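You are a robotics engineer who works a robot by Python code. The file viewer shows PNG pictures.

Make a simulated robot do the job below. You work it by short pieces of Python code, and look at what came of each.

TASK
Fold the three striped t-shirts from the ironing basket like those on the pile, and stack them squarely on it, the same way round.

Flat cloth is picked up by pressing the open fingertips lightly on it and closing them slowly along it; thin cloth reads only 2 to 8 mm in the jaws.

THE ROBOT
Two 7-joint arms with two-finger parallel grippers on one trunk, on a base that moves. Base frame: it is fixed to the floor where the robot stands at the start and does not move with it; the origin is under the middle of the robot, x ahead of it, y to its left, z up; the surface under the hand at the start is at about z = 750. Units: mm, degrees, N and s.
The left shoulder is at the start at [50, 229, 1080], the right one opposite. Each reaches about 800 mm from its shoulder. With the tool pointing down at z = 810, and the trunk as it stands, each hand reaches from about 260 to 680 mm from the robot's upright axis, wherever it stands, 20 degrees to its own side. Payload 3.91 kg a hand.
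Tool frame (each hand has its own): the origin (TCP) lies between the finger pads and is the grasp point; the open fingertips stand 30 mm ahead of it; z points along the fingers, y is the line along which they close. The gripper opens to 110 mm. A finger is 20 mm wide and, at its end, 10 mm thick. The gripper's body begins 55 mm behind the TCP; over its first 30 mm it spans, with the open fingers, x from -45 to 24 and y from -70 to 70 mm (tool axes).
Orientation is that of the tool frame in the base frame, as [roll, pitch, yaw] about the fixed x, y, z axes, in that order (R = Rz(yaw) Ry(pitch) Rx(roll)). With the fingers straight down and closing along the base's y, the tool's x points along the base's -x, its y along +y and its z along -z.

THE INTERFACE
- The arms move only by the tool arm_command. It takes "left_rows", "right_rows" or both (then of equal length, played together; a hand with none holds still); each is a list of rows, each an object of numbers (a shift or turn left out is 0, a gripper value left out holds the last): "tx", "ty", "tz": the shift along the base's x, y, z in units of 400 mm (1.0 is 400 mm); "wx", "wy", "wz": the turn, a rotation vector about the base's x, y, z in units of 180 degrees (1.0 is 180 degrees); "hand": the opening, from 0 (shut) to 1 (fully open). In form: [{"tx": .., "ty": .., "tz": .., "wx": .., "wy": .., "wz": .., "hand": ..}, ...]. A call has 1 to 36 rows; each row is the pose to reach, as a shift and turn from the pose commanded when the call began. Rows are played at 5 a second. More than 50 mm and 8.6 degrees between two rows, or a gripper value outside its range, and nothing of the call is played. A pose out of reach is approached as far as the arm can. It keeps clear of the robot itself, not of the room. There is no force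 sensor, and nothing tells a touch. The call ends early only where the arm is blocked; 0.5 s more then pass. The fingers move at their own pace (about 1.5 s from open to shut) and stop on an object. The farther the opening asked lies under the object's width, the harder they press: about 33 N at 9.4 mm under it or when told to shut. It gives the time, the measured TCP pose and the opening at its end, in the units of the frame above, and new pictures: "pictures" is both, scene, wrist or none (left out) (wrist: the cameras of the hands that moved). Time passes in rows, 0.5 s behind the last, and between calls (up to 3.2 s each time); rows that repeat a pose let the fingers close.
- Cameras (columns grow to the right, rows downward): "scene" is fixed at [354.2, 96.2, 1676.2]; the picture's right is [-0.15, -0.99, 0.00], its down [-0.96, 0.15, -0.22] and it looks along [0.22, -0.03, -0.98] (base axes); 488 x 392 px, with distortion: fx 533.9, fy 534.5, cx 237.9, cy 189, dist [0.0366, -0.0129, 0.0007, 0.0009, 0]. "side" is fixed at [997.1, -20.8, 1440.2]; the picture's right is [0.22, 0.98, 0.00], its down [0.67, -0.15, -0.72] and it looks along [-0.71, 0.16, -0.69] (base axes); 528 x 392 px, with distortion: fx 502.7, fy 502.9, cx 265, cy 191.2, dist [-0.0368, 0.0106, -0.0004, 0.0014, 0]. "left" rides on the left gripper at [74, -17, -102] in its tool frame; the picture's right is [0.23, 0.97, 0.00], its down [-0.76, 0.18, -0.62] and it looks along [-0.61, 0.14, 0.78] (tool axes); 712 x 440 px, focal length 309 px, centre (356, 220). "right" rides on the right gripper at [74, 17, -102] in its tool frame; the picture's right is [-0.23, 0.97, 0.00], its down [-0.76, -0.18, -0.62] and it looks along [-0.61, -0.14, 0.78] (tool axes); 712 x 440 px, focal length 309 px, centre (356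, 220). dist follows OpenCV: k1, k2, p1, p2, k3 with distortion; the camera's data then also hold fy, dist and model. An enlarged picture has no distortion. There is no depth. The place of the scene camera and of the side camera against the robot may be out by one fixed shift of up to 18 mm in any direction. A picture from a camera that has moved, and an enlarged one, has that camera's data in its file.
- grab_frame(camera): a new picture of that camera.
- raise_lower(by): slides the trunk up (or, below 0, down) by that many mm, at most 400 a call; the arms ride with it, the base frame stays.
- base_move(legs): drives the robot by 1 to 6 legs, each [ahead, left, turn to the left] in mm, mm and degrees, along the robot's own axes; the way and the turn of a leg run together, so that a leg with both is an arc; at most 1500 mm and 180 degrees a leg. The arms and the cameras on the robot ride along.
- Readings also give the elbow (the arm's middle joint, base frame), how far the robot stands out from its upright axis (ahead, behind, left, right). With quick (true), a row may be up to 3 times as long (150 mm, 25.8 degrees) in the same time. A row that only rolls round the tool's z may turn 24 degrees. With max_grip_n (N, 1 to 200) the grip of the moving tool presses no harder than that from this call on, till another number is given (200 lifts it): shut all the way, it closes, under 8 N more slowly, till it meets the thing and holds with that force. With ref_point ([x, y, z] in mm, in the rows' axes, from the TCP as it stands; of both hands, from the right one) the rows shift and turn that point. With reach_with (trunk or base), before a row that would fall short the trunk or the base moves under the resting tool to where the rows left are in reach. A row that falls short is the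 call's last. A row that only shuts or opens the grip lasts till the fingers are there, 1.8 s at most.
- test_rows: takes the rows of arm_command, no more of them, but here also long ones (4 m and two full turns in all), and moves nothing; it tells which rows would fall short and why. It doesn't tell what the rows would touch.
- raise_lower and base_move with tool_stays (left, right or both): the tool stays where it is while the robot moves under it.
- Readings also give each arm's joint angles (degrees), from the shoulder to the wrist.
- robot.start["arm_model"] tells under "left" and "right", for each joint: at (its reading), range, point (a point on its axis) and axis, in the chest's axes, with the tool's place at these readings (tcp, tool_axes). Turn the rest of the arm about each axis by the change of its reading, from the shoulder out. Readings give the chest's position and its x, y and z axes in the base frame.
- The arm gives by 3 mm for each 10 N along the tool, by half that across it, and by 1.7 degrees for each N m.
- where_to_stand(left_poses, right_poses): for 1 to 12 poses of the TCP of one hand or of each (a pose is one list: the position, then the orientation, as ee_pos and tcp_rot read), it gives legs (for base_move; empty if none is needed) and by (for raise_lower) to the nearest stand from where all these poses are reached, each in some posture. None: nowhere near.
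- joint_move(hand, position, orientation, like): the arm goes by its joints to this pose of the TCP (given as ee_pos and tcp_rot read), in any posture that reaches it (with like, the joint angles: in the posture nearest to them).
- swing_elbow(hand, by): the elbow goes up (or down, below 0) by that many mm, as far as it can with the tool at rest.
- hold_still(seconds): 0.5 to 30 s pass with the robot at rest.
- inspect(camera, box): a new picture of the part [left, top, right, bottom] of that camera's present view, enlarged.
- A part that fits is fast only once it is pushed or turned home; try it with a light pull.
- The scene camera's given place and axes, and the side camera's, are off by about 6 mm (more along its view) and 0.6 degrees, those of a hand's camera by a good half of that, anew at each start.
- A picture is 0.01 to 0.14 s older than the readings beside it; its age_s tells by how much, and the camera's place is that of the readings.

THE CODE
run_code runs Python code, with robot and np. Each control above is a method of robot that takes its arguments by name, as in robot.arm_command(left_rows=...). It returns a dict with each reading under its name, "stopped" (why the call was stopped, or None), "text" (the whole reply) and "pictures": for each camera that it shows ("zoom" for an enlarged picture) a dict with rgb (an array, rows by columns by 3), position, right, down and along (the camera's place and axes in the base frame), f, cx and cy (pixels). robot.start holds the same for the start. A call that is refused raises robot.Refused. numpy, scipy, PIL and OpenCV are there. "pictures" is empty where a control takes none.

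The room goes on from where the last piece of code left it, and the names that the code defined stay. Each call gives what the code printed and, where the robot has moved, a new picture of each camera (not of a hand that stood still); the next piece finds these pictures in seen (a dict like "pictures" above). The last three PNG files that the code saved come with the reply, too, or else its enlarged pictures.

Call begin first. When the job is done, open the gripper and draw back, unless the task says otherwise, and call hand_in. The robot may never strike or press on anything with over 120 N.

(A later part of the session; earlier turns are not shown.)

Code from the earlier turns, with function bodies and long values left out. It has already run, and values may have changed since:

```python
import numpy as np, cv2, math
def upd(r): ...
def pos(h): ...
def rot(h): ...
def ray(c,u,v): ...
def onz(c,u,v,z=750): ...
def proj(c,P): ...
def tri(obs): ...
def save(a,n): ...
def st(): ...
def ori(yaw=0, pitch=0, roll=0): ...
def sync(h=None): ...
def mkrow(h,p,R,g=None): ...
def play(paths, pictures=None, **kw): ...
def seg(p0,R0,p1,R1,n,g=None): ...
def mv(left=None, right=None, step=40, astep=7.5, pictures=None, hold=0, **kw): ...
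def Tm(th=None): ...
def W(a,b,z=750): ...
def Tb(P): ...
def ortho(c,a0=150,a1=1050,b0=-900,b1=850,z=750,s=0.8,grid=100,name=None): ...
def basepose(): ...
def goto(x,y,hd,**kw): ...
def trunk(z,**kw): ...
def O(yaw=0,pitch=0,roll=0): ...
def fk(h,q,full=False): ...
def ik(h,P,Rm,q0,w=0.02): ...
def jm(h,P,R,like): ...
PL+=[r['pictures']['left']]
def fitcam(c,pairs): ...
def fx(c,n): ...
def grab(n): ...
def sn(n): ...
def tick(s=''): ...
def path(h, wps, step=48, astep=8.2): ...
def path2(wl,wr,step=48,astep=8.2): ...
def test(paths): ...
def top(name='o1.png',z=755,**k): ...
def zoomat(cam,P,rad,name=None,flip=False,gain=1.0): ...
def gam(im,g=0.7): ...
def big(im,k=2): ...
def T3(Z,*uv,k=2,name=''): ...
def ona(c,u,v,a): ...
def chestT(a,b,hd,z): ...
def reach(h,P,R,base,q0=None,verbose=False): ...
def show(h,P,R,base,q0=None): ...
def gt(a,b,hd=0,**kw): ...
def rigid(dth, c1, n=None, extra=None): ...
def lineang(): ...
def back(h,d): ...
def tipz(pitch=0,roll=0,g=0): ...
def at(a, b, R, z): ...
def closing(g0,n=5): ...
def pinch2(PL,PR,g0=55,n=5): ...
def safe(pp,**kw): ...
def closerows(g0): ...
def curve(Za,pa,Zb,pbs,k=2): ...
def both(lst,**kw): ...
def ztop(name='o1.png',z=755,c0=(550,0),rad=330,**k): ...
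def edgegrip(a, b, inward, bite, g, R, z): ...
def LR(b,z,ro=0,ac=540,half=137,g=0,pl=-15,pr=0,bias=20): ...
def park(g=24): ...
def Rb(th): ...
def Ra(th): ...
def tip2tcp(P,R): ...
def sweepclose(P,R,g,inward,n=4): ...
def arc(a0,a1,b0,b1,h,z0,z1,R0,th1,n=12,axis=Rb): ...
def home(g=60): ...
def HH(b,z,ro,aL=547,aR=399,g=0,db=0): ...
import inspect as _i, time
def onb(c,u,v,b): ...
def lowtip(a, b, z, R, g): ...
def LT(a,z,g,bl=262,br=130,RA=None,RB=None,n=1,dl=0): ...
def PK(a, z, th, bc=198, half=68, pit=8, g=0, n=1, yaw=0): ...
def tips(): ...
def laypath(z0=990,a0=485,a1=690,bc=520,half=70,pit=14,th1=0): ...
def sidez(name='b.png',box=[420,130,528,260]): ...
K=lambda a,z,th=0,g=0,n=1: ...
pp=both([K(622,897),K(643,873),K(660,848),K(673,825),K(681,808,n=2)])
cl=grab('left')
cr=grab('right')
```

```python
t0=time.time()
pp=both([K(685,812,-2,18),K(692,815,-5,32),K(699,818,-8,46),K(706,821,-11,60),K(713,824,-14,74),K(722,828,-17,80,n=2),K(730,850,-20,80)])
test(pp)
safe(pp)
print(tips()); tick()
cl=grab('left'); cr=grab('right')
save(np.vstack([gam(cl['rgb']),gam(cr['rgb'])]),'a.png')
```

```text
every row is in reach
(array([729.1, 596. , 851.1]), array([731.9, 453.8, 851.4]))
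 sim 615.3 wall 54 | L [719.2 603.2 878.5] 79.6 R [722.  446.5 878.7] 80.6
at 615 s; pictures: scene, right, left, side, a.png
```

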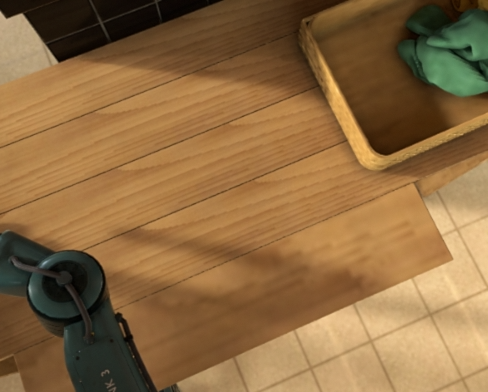

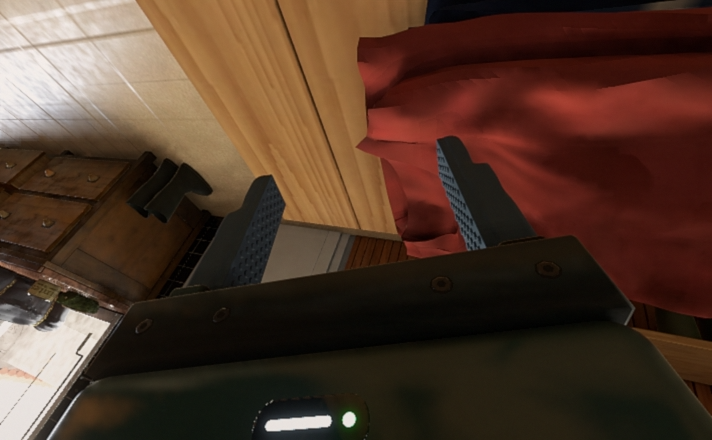

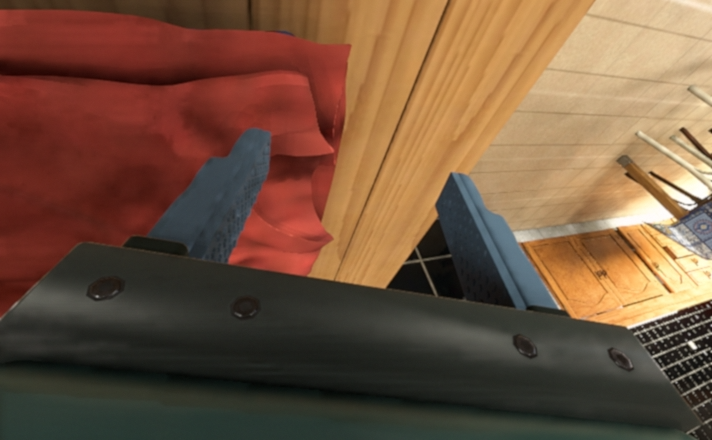

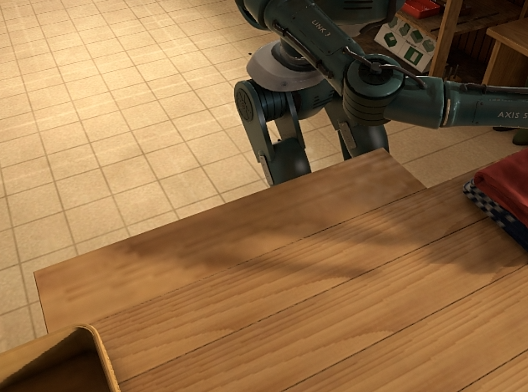

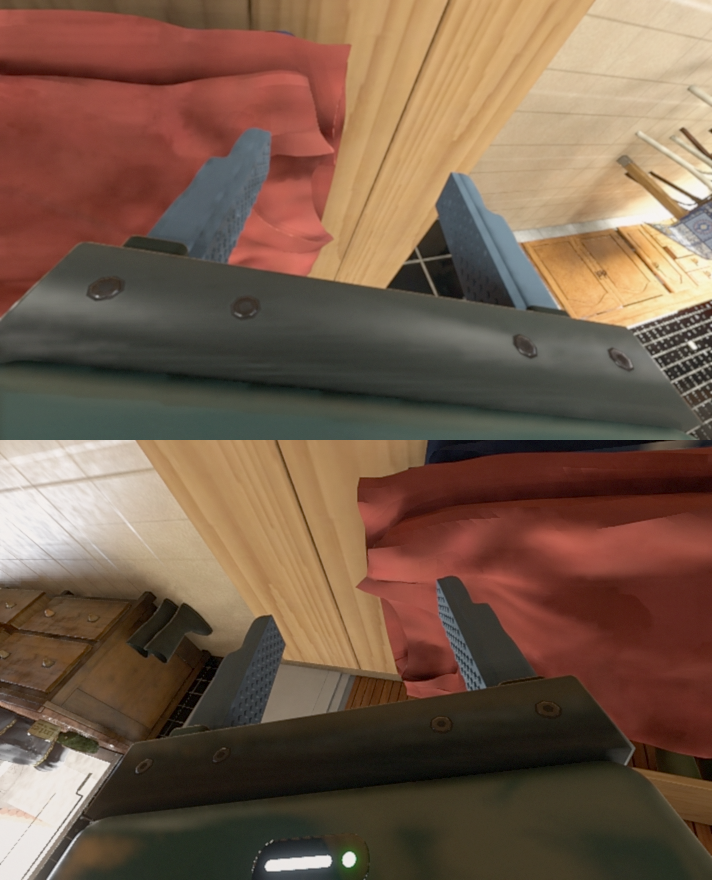

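```python
t0=time.time()
def campose(h,a,b,z,R):
    off=np.array([74,-17 if h=='left' else 17,-102.]); return W(a,b,z)-R.apply(off)
Rv=Rb(-6)*O(-90,-28)
Pv=campose('left',600,530,1075,Rv); print(Tb(Pv))
pp=both([K(690,920,-15,80),((W(600,590,985),O(-90,0),110),(W(560,300,1010),O(60,5),80)),((Pv,Rv,110),(W(480,150,1030),O(30,0),80))])
safe(pp)
cl=grab('left'); PV1=cl
o=ortho(cl,420,820,360,700,z=803,s=1.8,grid=50); save(gam(np.hstack([o,ortho(PL[0],420,820,360,700,z=780,s=1.8,grid=50)])),'a.png')
z=sidez(); tick(); st()
```

```text
[630.  512.5 952.7]
 sim 618.0 wall 8 | L [629.2 513.3 951.2] 109.7 R [ 480.7  151.5 1030.6] 80.6
clock 618.0
left_ee_pos [474.9, 658.7, 951.2]
left_tcp_rot [173.3, -28.2, 109.0]
left_opening 109.7
left_joint angles [97.5, 5.9, -101.0, 65.7, 79.2, -103.0, -37.5]
left_elbow [229.9, 731.2, 1146.2]
right_ee_pos [425.1, 270.8, 1030.6]
right_tcp_rot [179.9, 0.5, -134.9]
right_opening 80.6
right_joint angles [95.7, 63.0, -74.0, 120.7, 103.3, -106.1, 36.8]
right_elbow [363.8, -13.0, 1131.1]
robot x, y, heading [-15.1, 376.5, 21.8]
chest position [-11.2, 373.0, 1108.7]
trunk travel left (down, up) [-330.0, 173.0]
at 618 s; pictures: scene, right, left, side, a.png, b.png
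```

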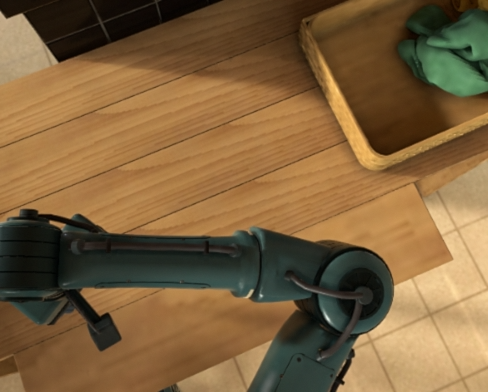

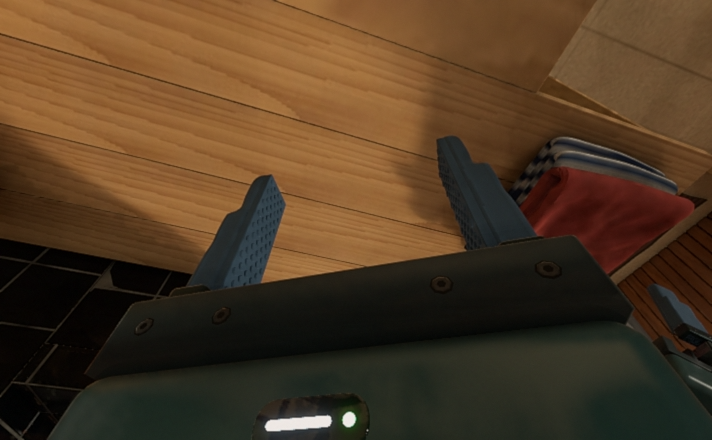

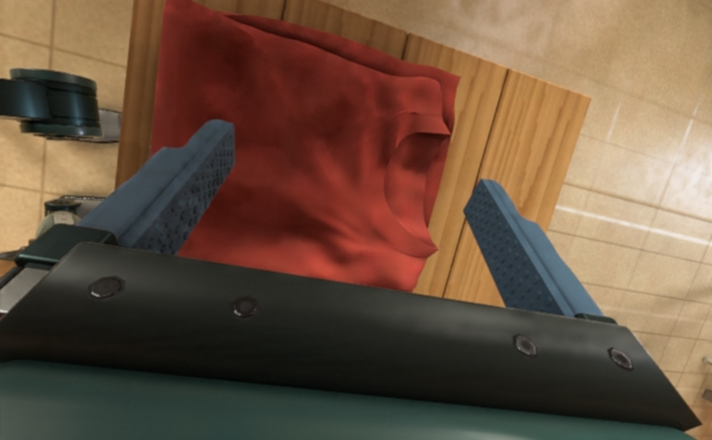

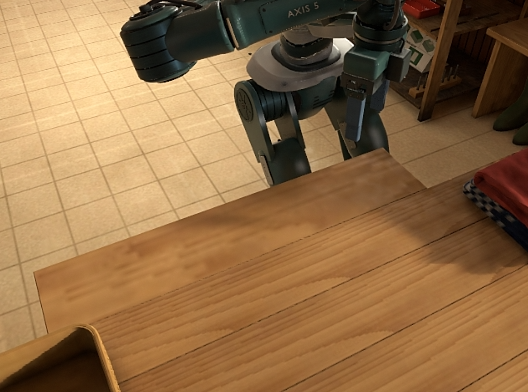

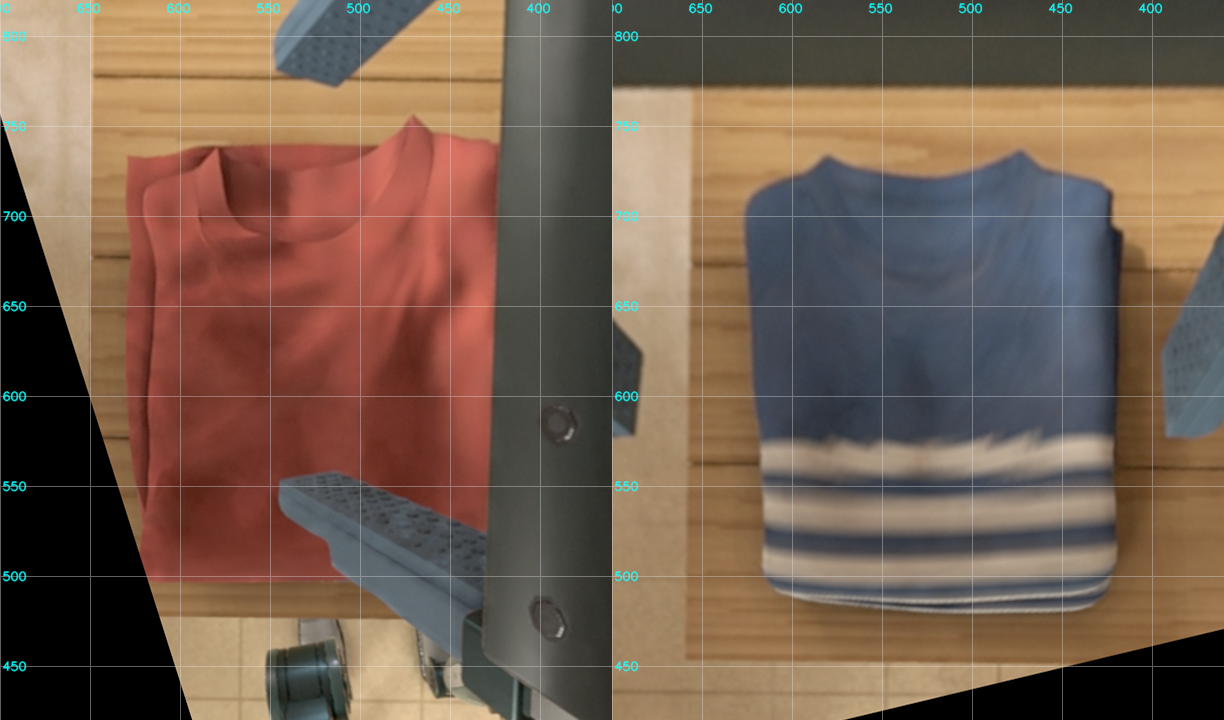

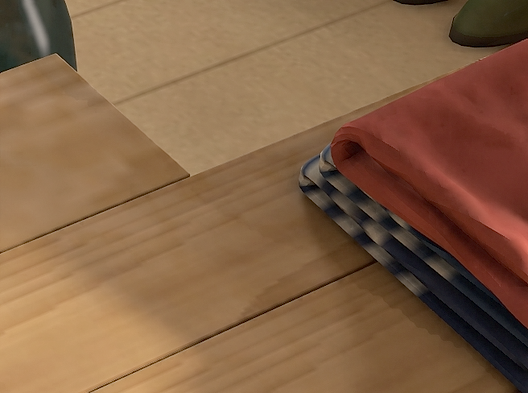

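```python
t0=time.time()
Rv=O(-135,-12)
Pv=campose('left',560,560,1130,Rv); print(Tb(Pv))
Rv=Rb(-4)*O(-90,-12); Pv=campose('left',600,560,1140,Rv); print(Tb(Pv))
Rr_=O(75,22); Pr_=campose('right',590,170,900,Rr_); print(Tb(Pr_))
pp=both([((Pv,Rv,110),(W(540,220,930),O(60,15),110)),((Pv,Rv,110),(Pr_,Rr_,110))])
test(pp)
```

```text
[ 535.8  511.8 1014.8]
[ 625.   508.8 1026.3]
[634.1 268.8 833.1]
every row is in reach
at 618 s; pictures: scene, side
```

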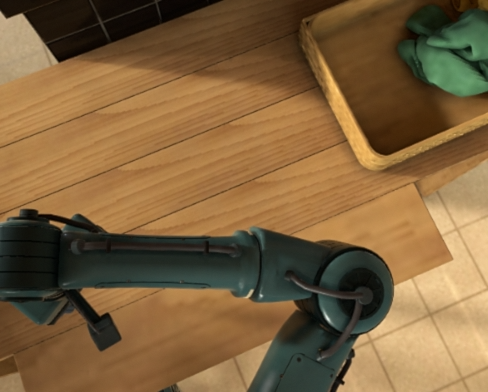

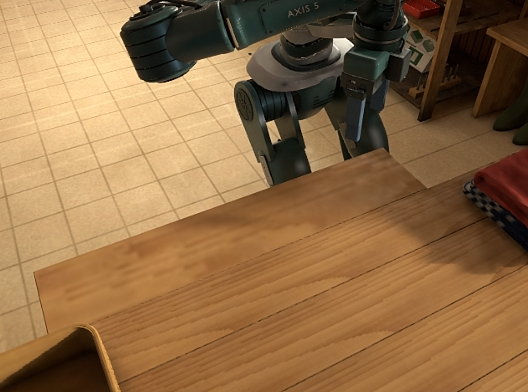

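```python
t0=time.time()
Rr_=O(90,40); Pr_=campose('right',600,170,880,Rr_); print(Tb(Pr_))
pp=both([((Pv,Rv,110),(W(540,220,930),O(60,15),110)),((Pv,Rv,110),(Pr_,Rr_,110))])
safe(pp)
cl=grab('left'); cr=grab('right')
save(gam(ortho(cl,420,820,360,700,z=803,s=1.8,grid=50)),'a.png')
z=zoomat('right',W(612,480,790),100); save(gam(z['rgb'][::-1,::-1]),'b.png')
tick()
```

```text
[617.  292.3 849.4]
 sim 620.4 wall 9 | L [ 625.1  508.2 1028. ] 109.7 R [616.5 294.6 847.7] 109.9
at 620 s; pictures: scene, right, left, side, a.png, b.png
```

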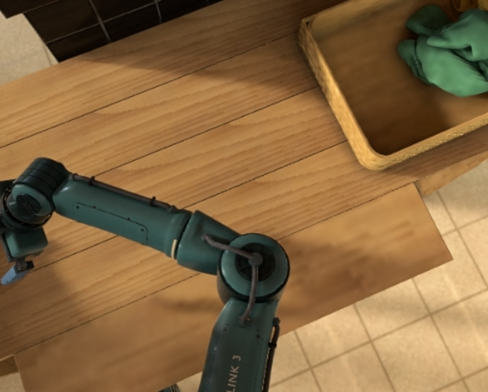

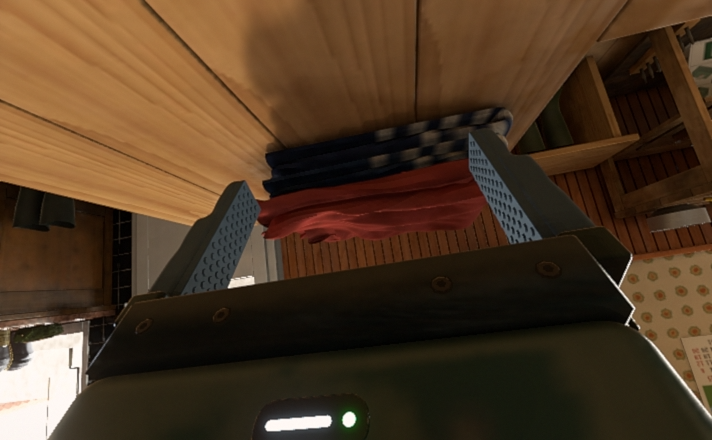

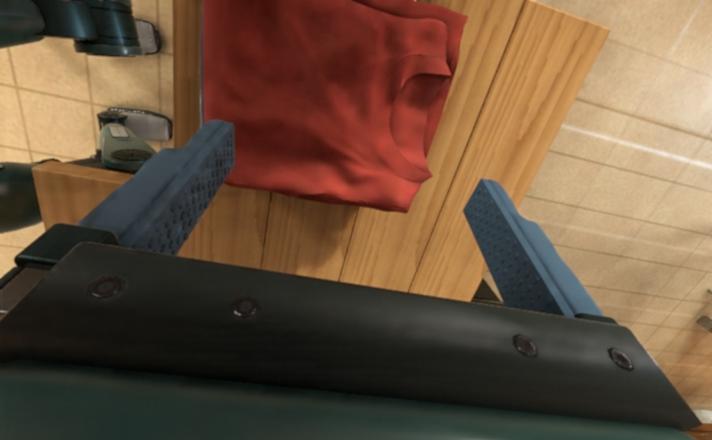

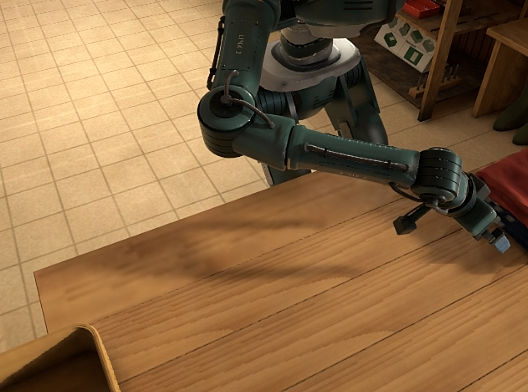

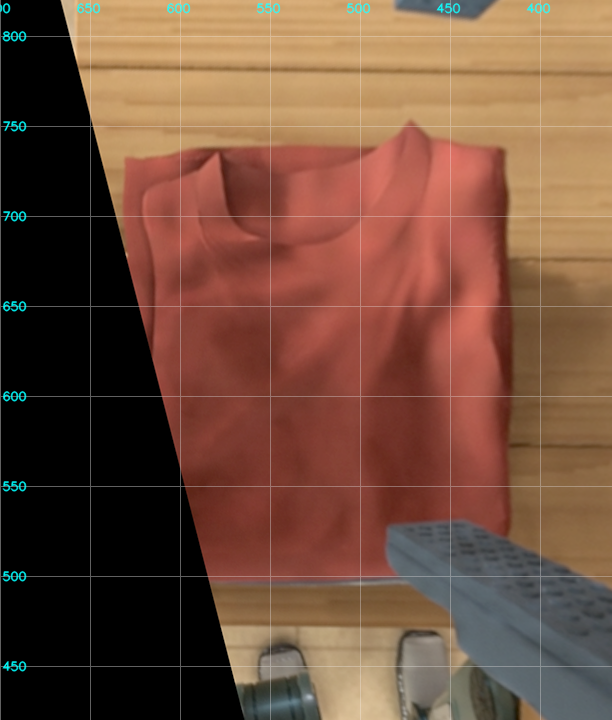

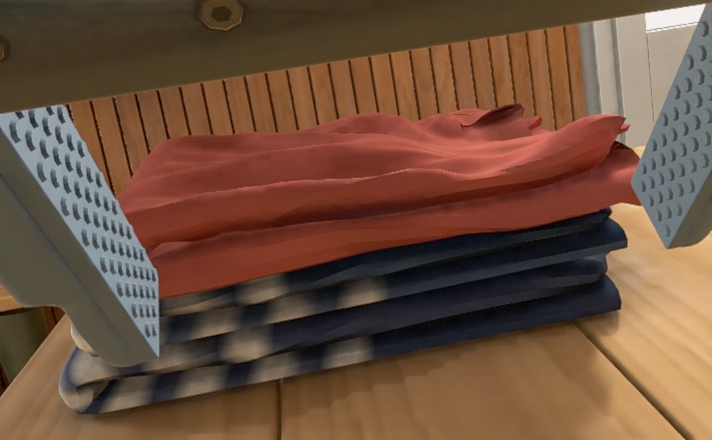

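```python
t0=time.time()
RED_PILE=(cl,cr)
pp=both([((W(540,600,1050),O(-70,-5),80),(W(580,230,950),O(70,15),80)),((W(430,690,1050),O(-40,0),60),(W(430,80,1050),O(20,0),60))])
safe(pp)
trunk(1180)
gt(55,250,0)
gt(30,-380,0)
tick(); st()
```

```text
base [ -7.7 254.8  15.3] table [ 58.5 248.1]
base [ 128.1 -359.4   14.9] table [  30.7 -380.3]
 sim 632.2 wall 15 | L [ 407.2  -95.2 1114.6] 59.6 R [ 337.9 -696.8 1117.6] 60.2
clock 632.2
left_ee_pos [418.0, 13.4, 1114.6]
left_tcp_rot [-179.8, 0.0, 148.5]
left_opening 59.6
left_joint angles [110.4, 65.4, -88.5, 115.7, 106.9, -104.2, 6.1]
left_elbow [176.9, 175.9, 1224.9]
right_ee_pos [506.7, -585.6, 1117.6]
right_tcp_rot [180.0, 0.2, -151.8]
right_opening 60.2
right_joint angles [102.0, 78.7, -73.7, 127.7, 109.8, -110.1, 39.6]
right_elbow [384.8, -838.7, 1192.2]
robot x, y, heading [128.1, -359.4, 14.9]
chest position [124.2, -359.1, 1174.5]
trunk travel left (down, up) [-395.0, 108.0]
at 632 s; pictures: scene, right, left, side
```

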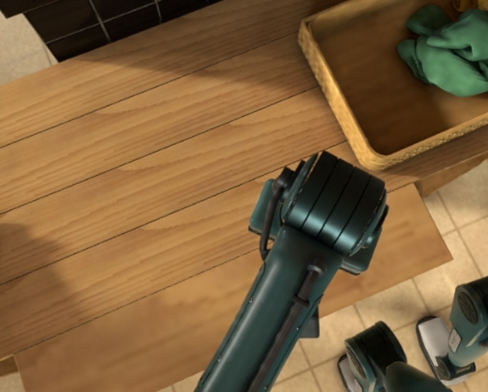

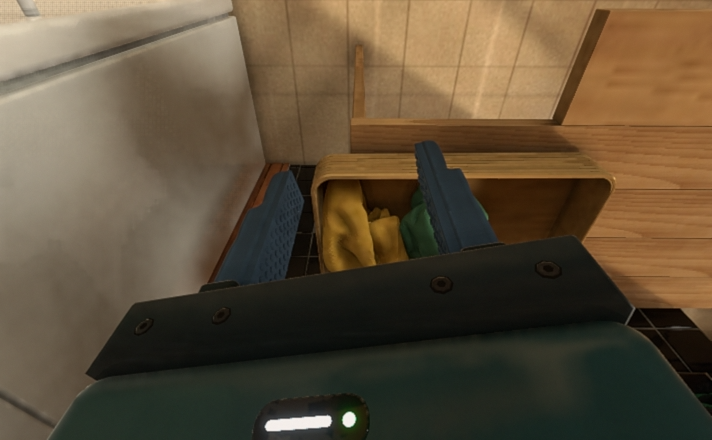

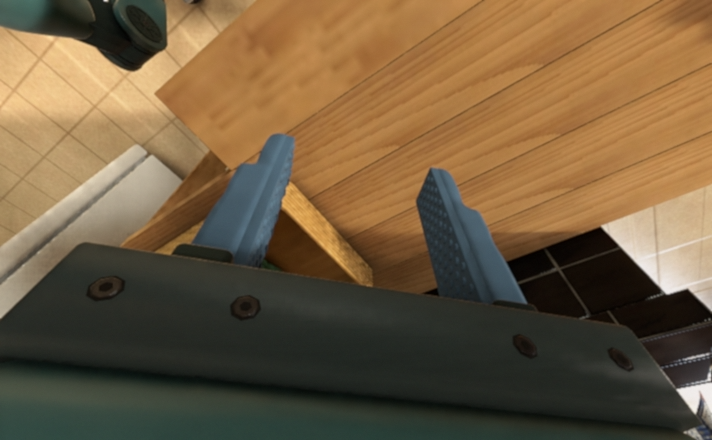

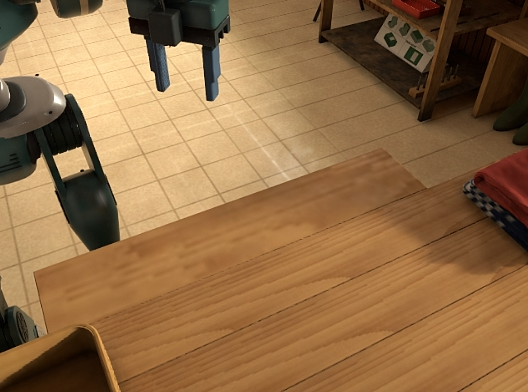

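```python
t0=time.time()
Rr_=O(10,0); Pr_=campose('right',480,-560,1130,Rr_)
Rl_=O(-75,0); Pl_=campose('left',580,-300,1130,Rl_)
print(Tb(Pr_),Tb(Pl_))
pp=both([((Pl_,Rl_,110),(Pr_,Rr_,110))])
safe(pp)
zl=zoomat('left',W(620,-540,820),130); zr=zoomat('right',W(620,-540,820),130)
Z=[zl,zr]
save(big(gam(zl['rgb']),2),'a.png'); save(big(gam(zr['rgb']),2),'b.png')
tick()
```

```text
[ 555.8 -563.9 1028. ] [ 615.6 -367.1 1028. ]
 sim 635.0 wall 13 | L [ 613.4 -365.5 1028.6] 109.8 R [ 556.2 -565.2 1025.9] 109.6
at 635 s; pictures: scene, right, left, side, a.png, b.png
```

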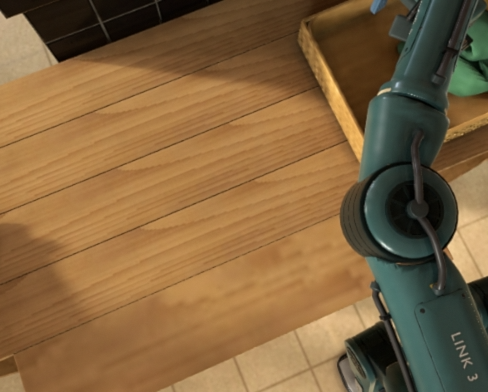

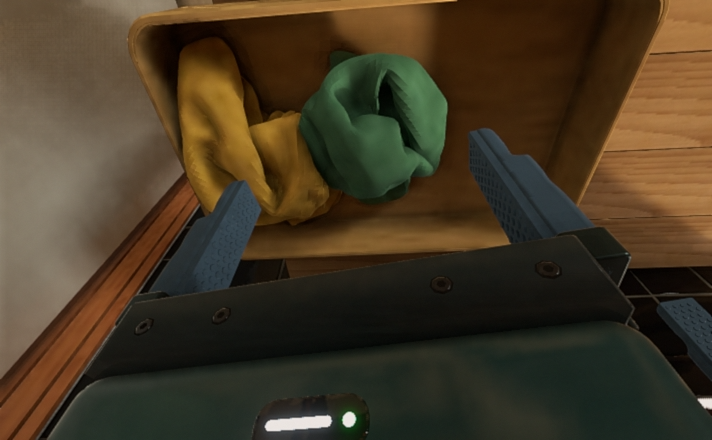

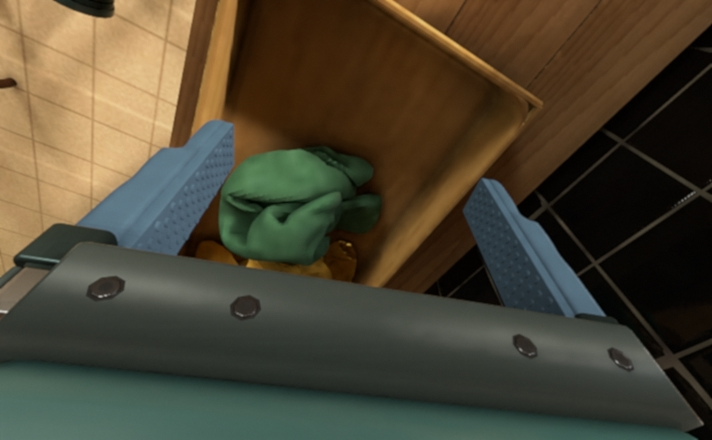

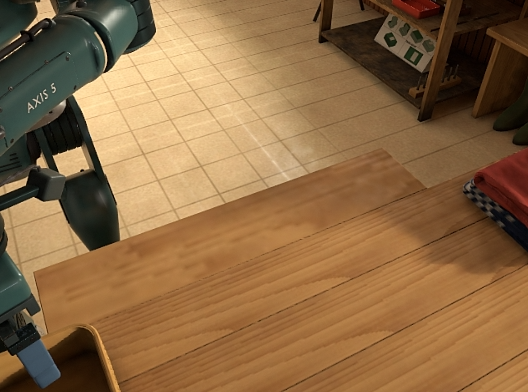

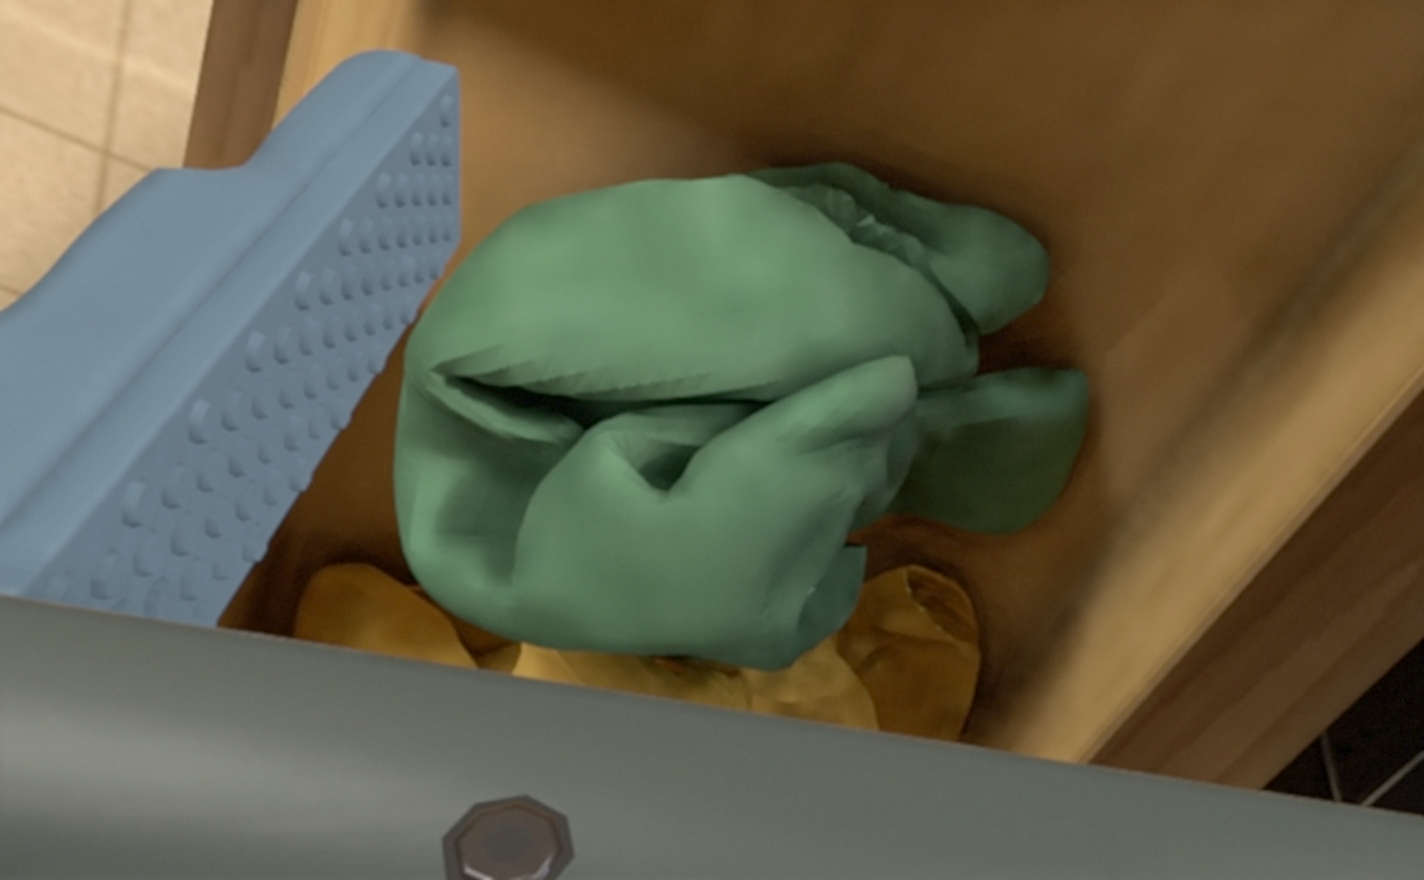

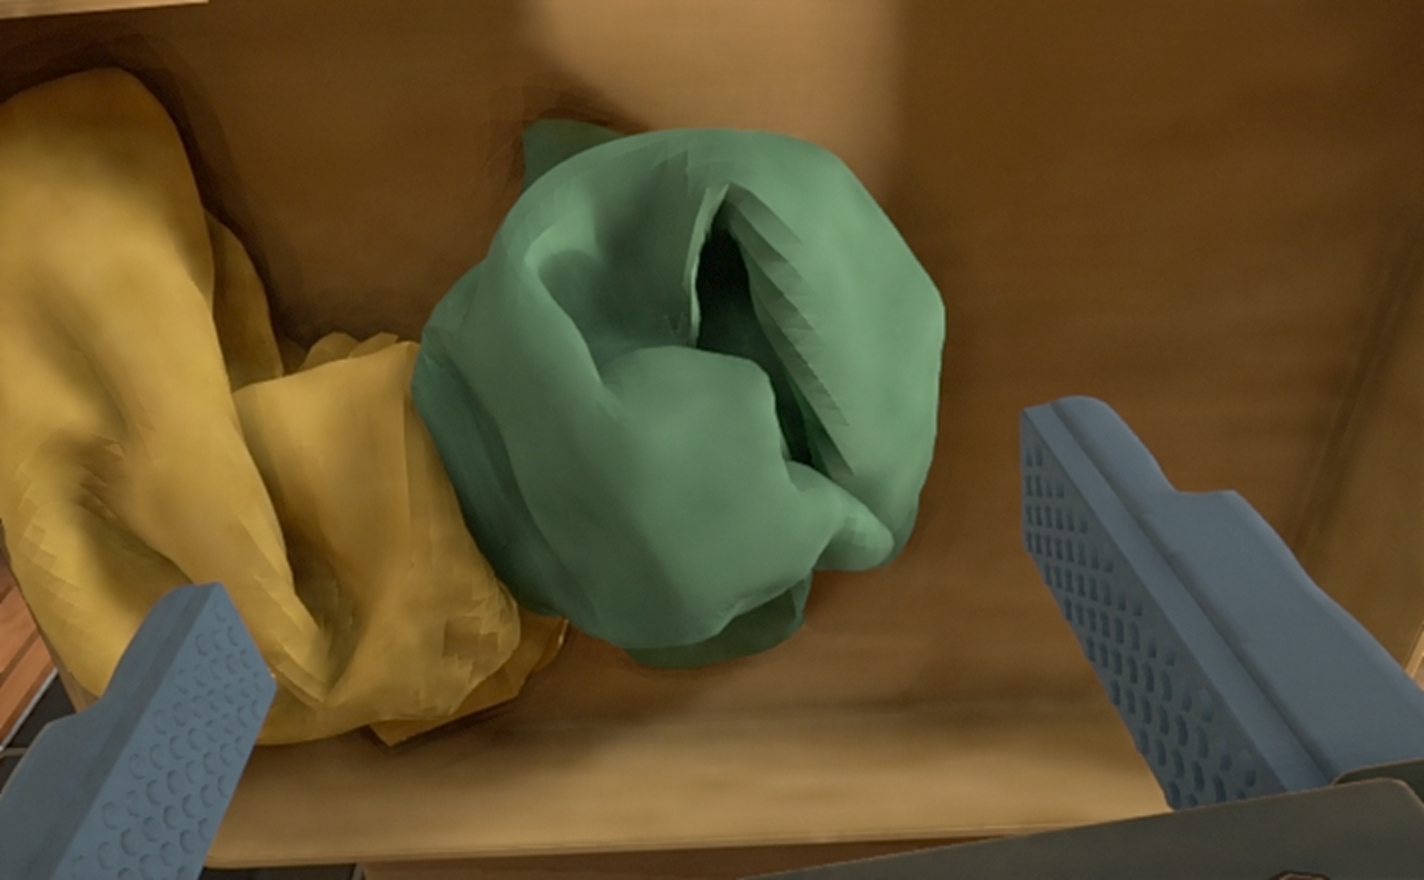

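```python
T3(Z,(440,372),(730,185),name='V')
T3(Z,(905,365),(885,545),name='lobe')
T3(Z,(610,425),(765,372),name='knob')
T3(Z,(580,430),(695,340),name='edge end')
T3(Z,(740,178),(942,310),name='left corner')
oa=ortho(zl,500,760,-660,-420,z=850,s=3,grid=20); ob=ortho(zr,500,760,-660,-420,z=850,s=3,grid=20)
save(gam(np.hstack([oa,ob])),'a.png')
```

```text
V [ 545.1 -537.2  839.7] [0.3 0.3]
lobe [ 656.6 -487.   822.8] [0.7 0.7]
knob [ 589.9 -528.3  844.9] [0.1 0.1]
edge end [ 584.3 -545.5  831.4] [0.8 0.8]
left corner [ 595.6 -470.6  793.4] [1.5 1.5]
at 635 s; pictures: a.png
```

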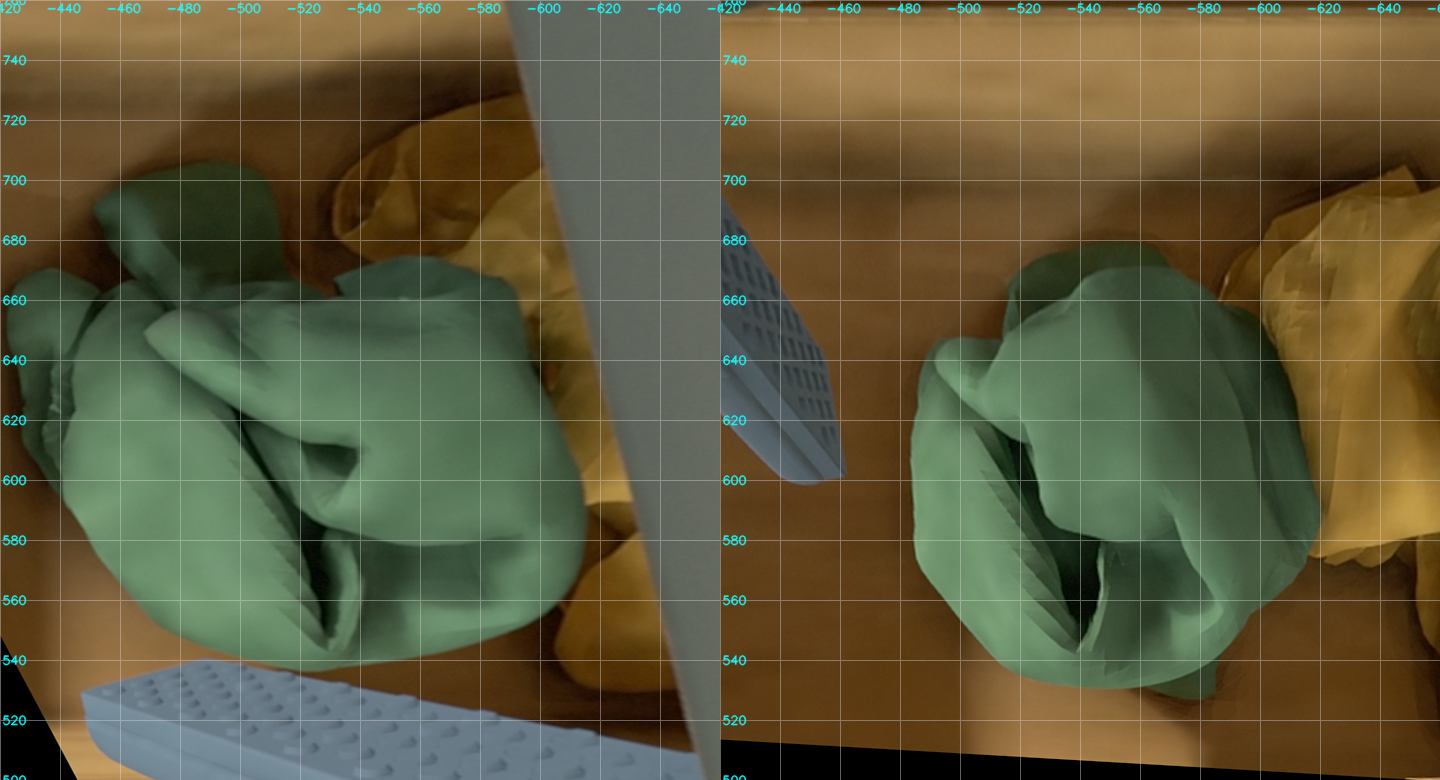

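```python
t0=time.time()
Rg=O(5,0)
pp=both([((W(480,-120,1080),O(-50,0),60),(W(556,-538,900),Rg,50))])
safe(pp)
pp={'right':path('right',[(W(556,-538,862),Rg,50),(W(556,-538,842),Rg,50),(None,None,30),(None,None,12),(None,None,0),(W(556,-538,843),Rg,0),(W(556,-538,900),Rg,0),(W(570,-530,1000),Rg,0)])}
safe(pp); tick()
```

```text
sim 645.5 wall 271 | L [ 482.9 -118.7 1077.5] 59.4 R [ 569.8 -531.9 1001.1] 6.0
at 646 s; pictures: scene, right, left, side
```

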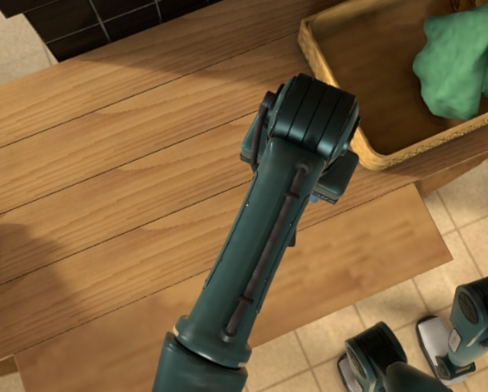

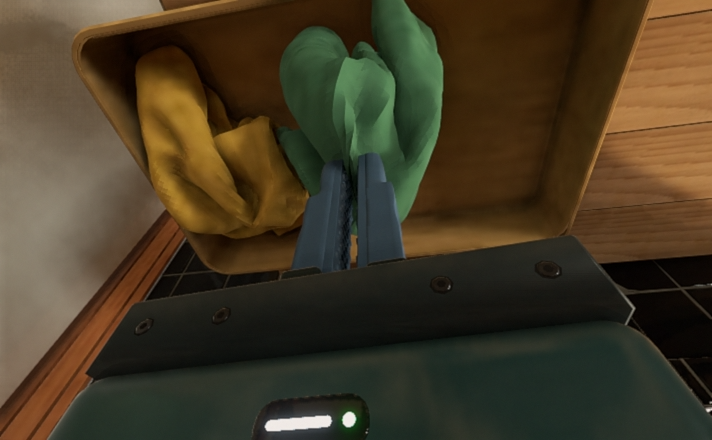

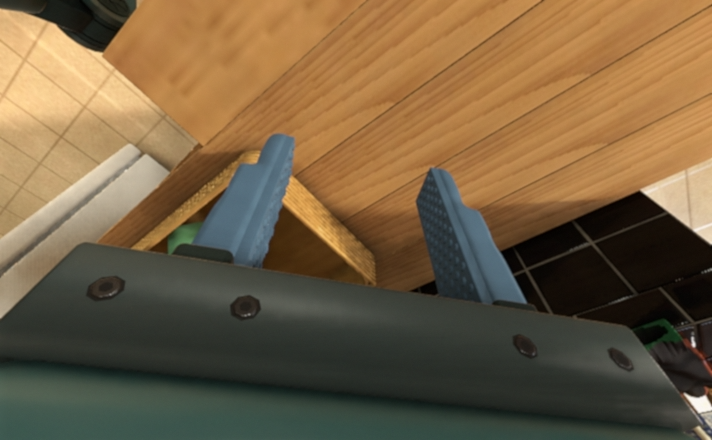

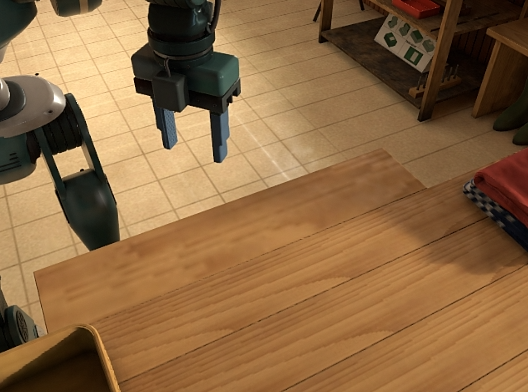

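```python
t0=time.time()
pp={'right':path('right',[(W(580,-520,1100),O(10,20),0),(W(580,-500,1230),O(20,50),0)])}
safe(pp)
trunk(1275)
tick(); st()
```

```text
sim 651.2 wall 122 | L [ 482.6 -119.3 1177.8] 59.4 R [ 582.4 -499.4 1326.8] 5.5
clock 651.2
left_ee_pos [497.0, 9.7, 1177.8]
left_tcp_rot [-179.9, 0.1, 144.7]
left_opening 59.4
left_joint angles [105.1, 54.3, -92.3, 101.8, 100.7, -97.8, -2.0]
left_elbow [237.4, 156.2, 1321.1]
right_ee_pos [691.8, -331.7, 1326.8]
right_tcp_rot [179.7, 50.0, -145.1]
right_opening 5.5
right_joint angles [103.2, 40.8, -74.0, 102.7, 71.3, -74.8, 44.2]
right_elbow [511.7, -689.8, 1333.9]
robot x, y, heading [128.1, -359.6, 14.9]
chest position [126.3, -358.1, 1272.1]
trunk travel left (down, up) [-494.0, 9.0]
at 651 s; pictures: scene, right, left, side
```

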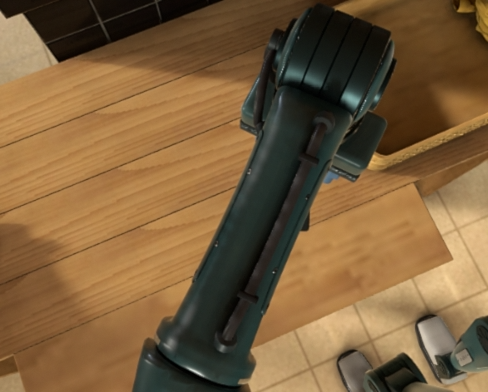

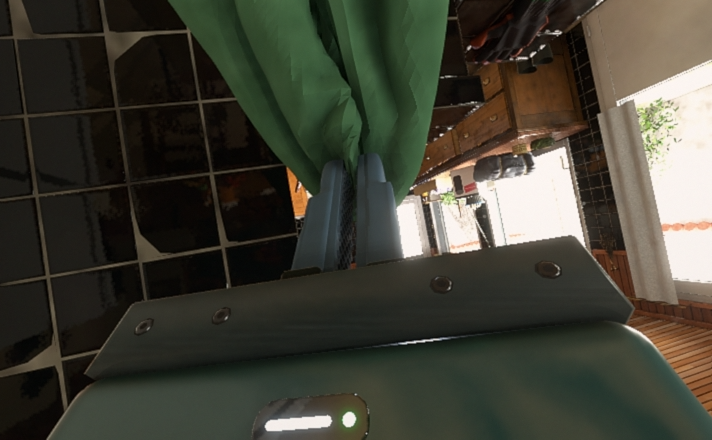

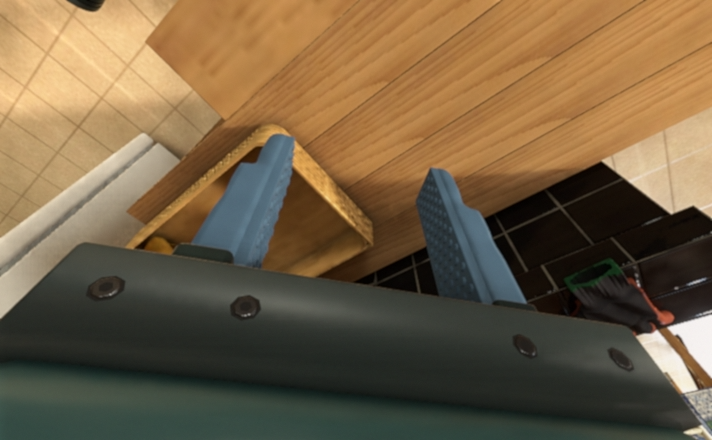

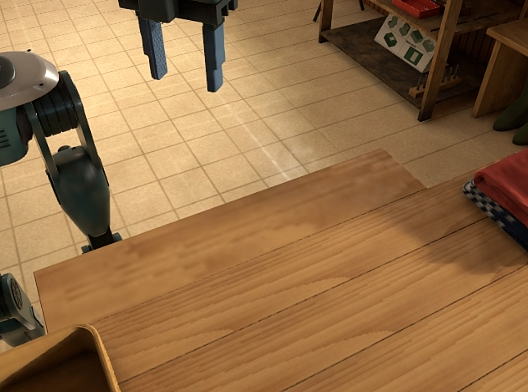

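```python
t0=time.time()
Rl_=O(-75,58); Pl_=campose('left',440,60,1080,Rl_); print(Tb(Pl_))
safe({'left':path('left',[(Pl_,Rl_,110)])})
cl=grab('left'); save(big(gam(cl['rgb'][::-1,::-1]),2),'a.png'); tick()
```

```text
[ 489.   -57.  1088.7]
 sim 654.3 wall 54 | L [ 489.3  -59.3 1090.6] 109.7 R [ 581.9 -500.  1327.6] 5.5
at 654 s; pictures: scene, left, side, a.png
```

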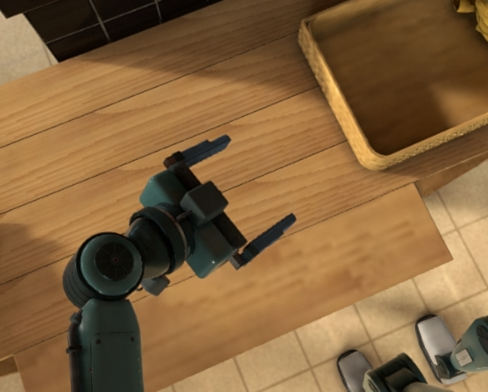

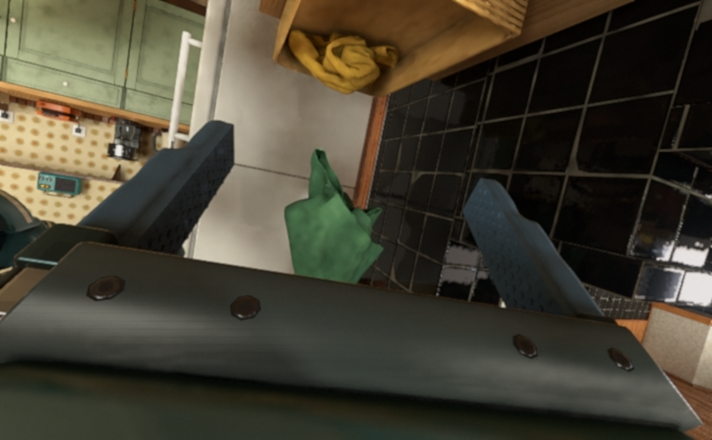

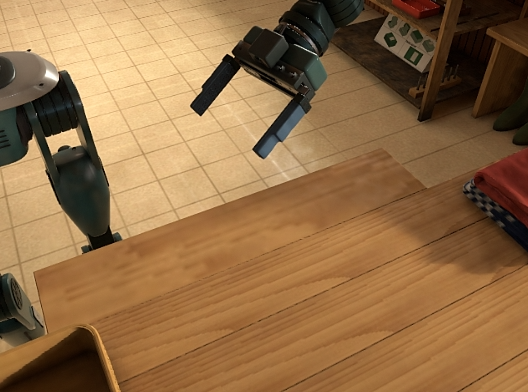

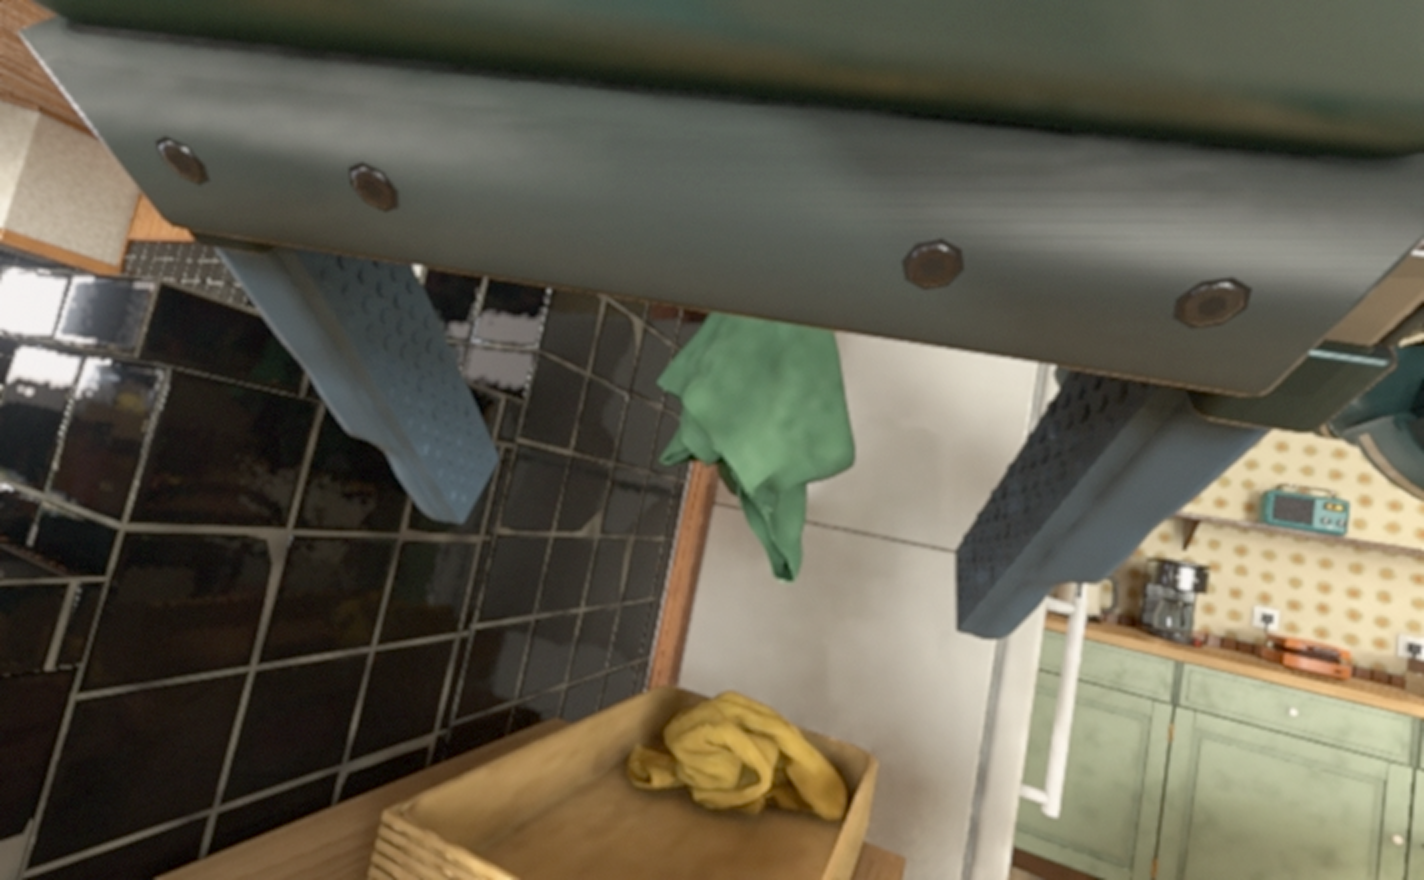

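```python
t0=time.time()
gt(25,100,0)
tick()
Rl_=O(-72,70); Pl_=campose('left',430,440,1150,Rl_); print(Tb(Pl_))
safe({'left':path('left',[(Pl_,Rl_,110)]),})
cl=grab('left'); P=pos('right')
z=zoomat('left',P+[0,0,-190],230); save(big(gam(z['rgb'][::-1,::-1]),2),'a.png'); tick()
```

```text
base [ -6.1 108.3  15.1] table [ 22.1 106.2]
 sim 658.9 wall 75 | L [ 479.3  431.7 1090.5] 109.7 R [ 576.9   -8.3 1327.4] 5.5
[ 483.6  330.  1184.7]
 sim 660.5 wall 117 | L [ 486.5  330.3 1183.4] 109.7 R [ 577.2  -10.7 1326.2] 5.5
at 661 s; pictures: scene, right, left, side, a.png
```

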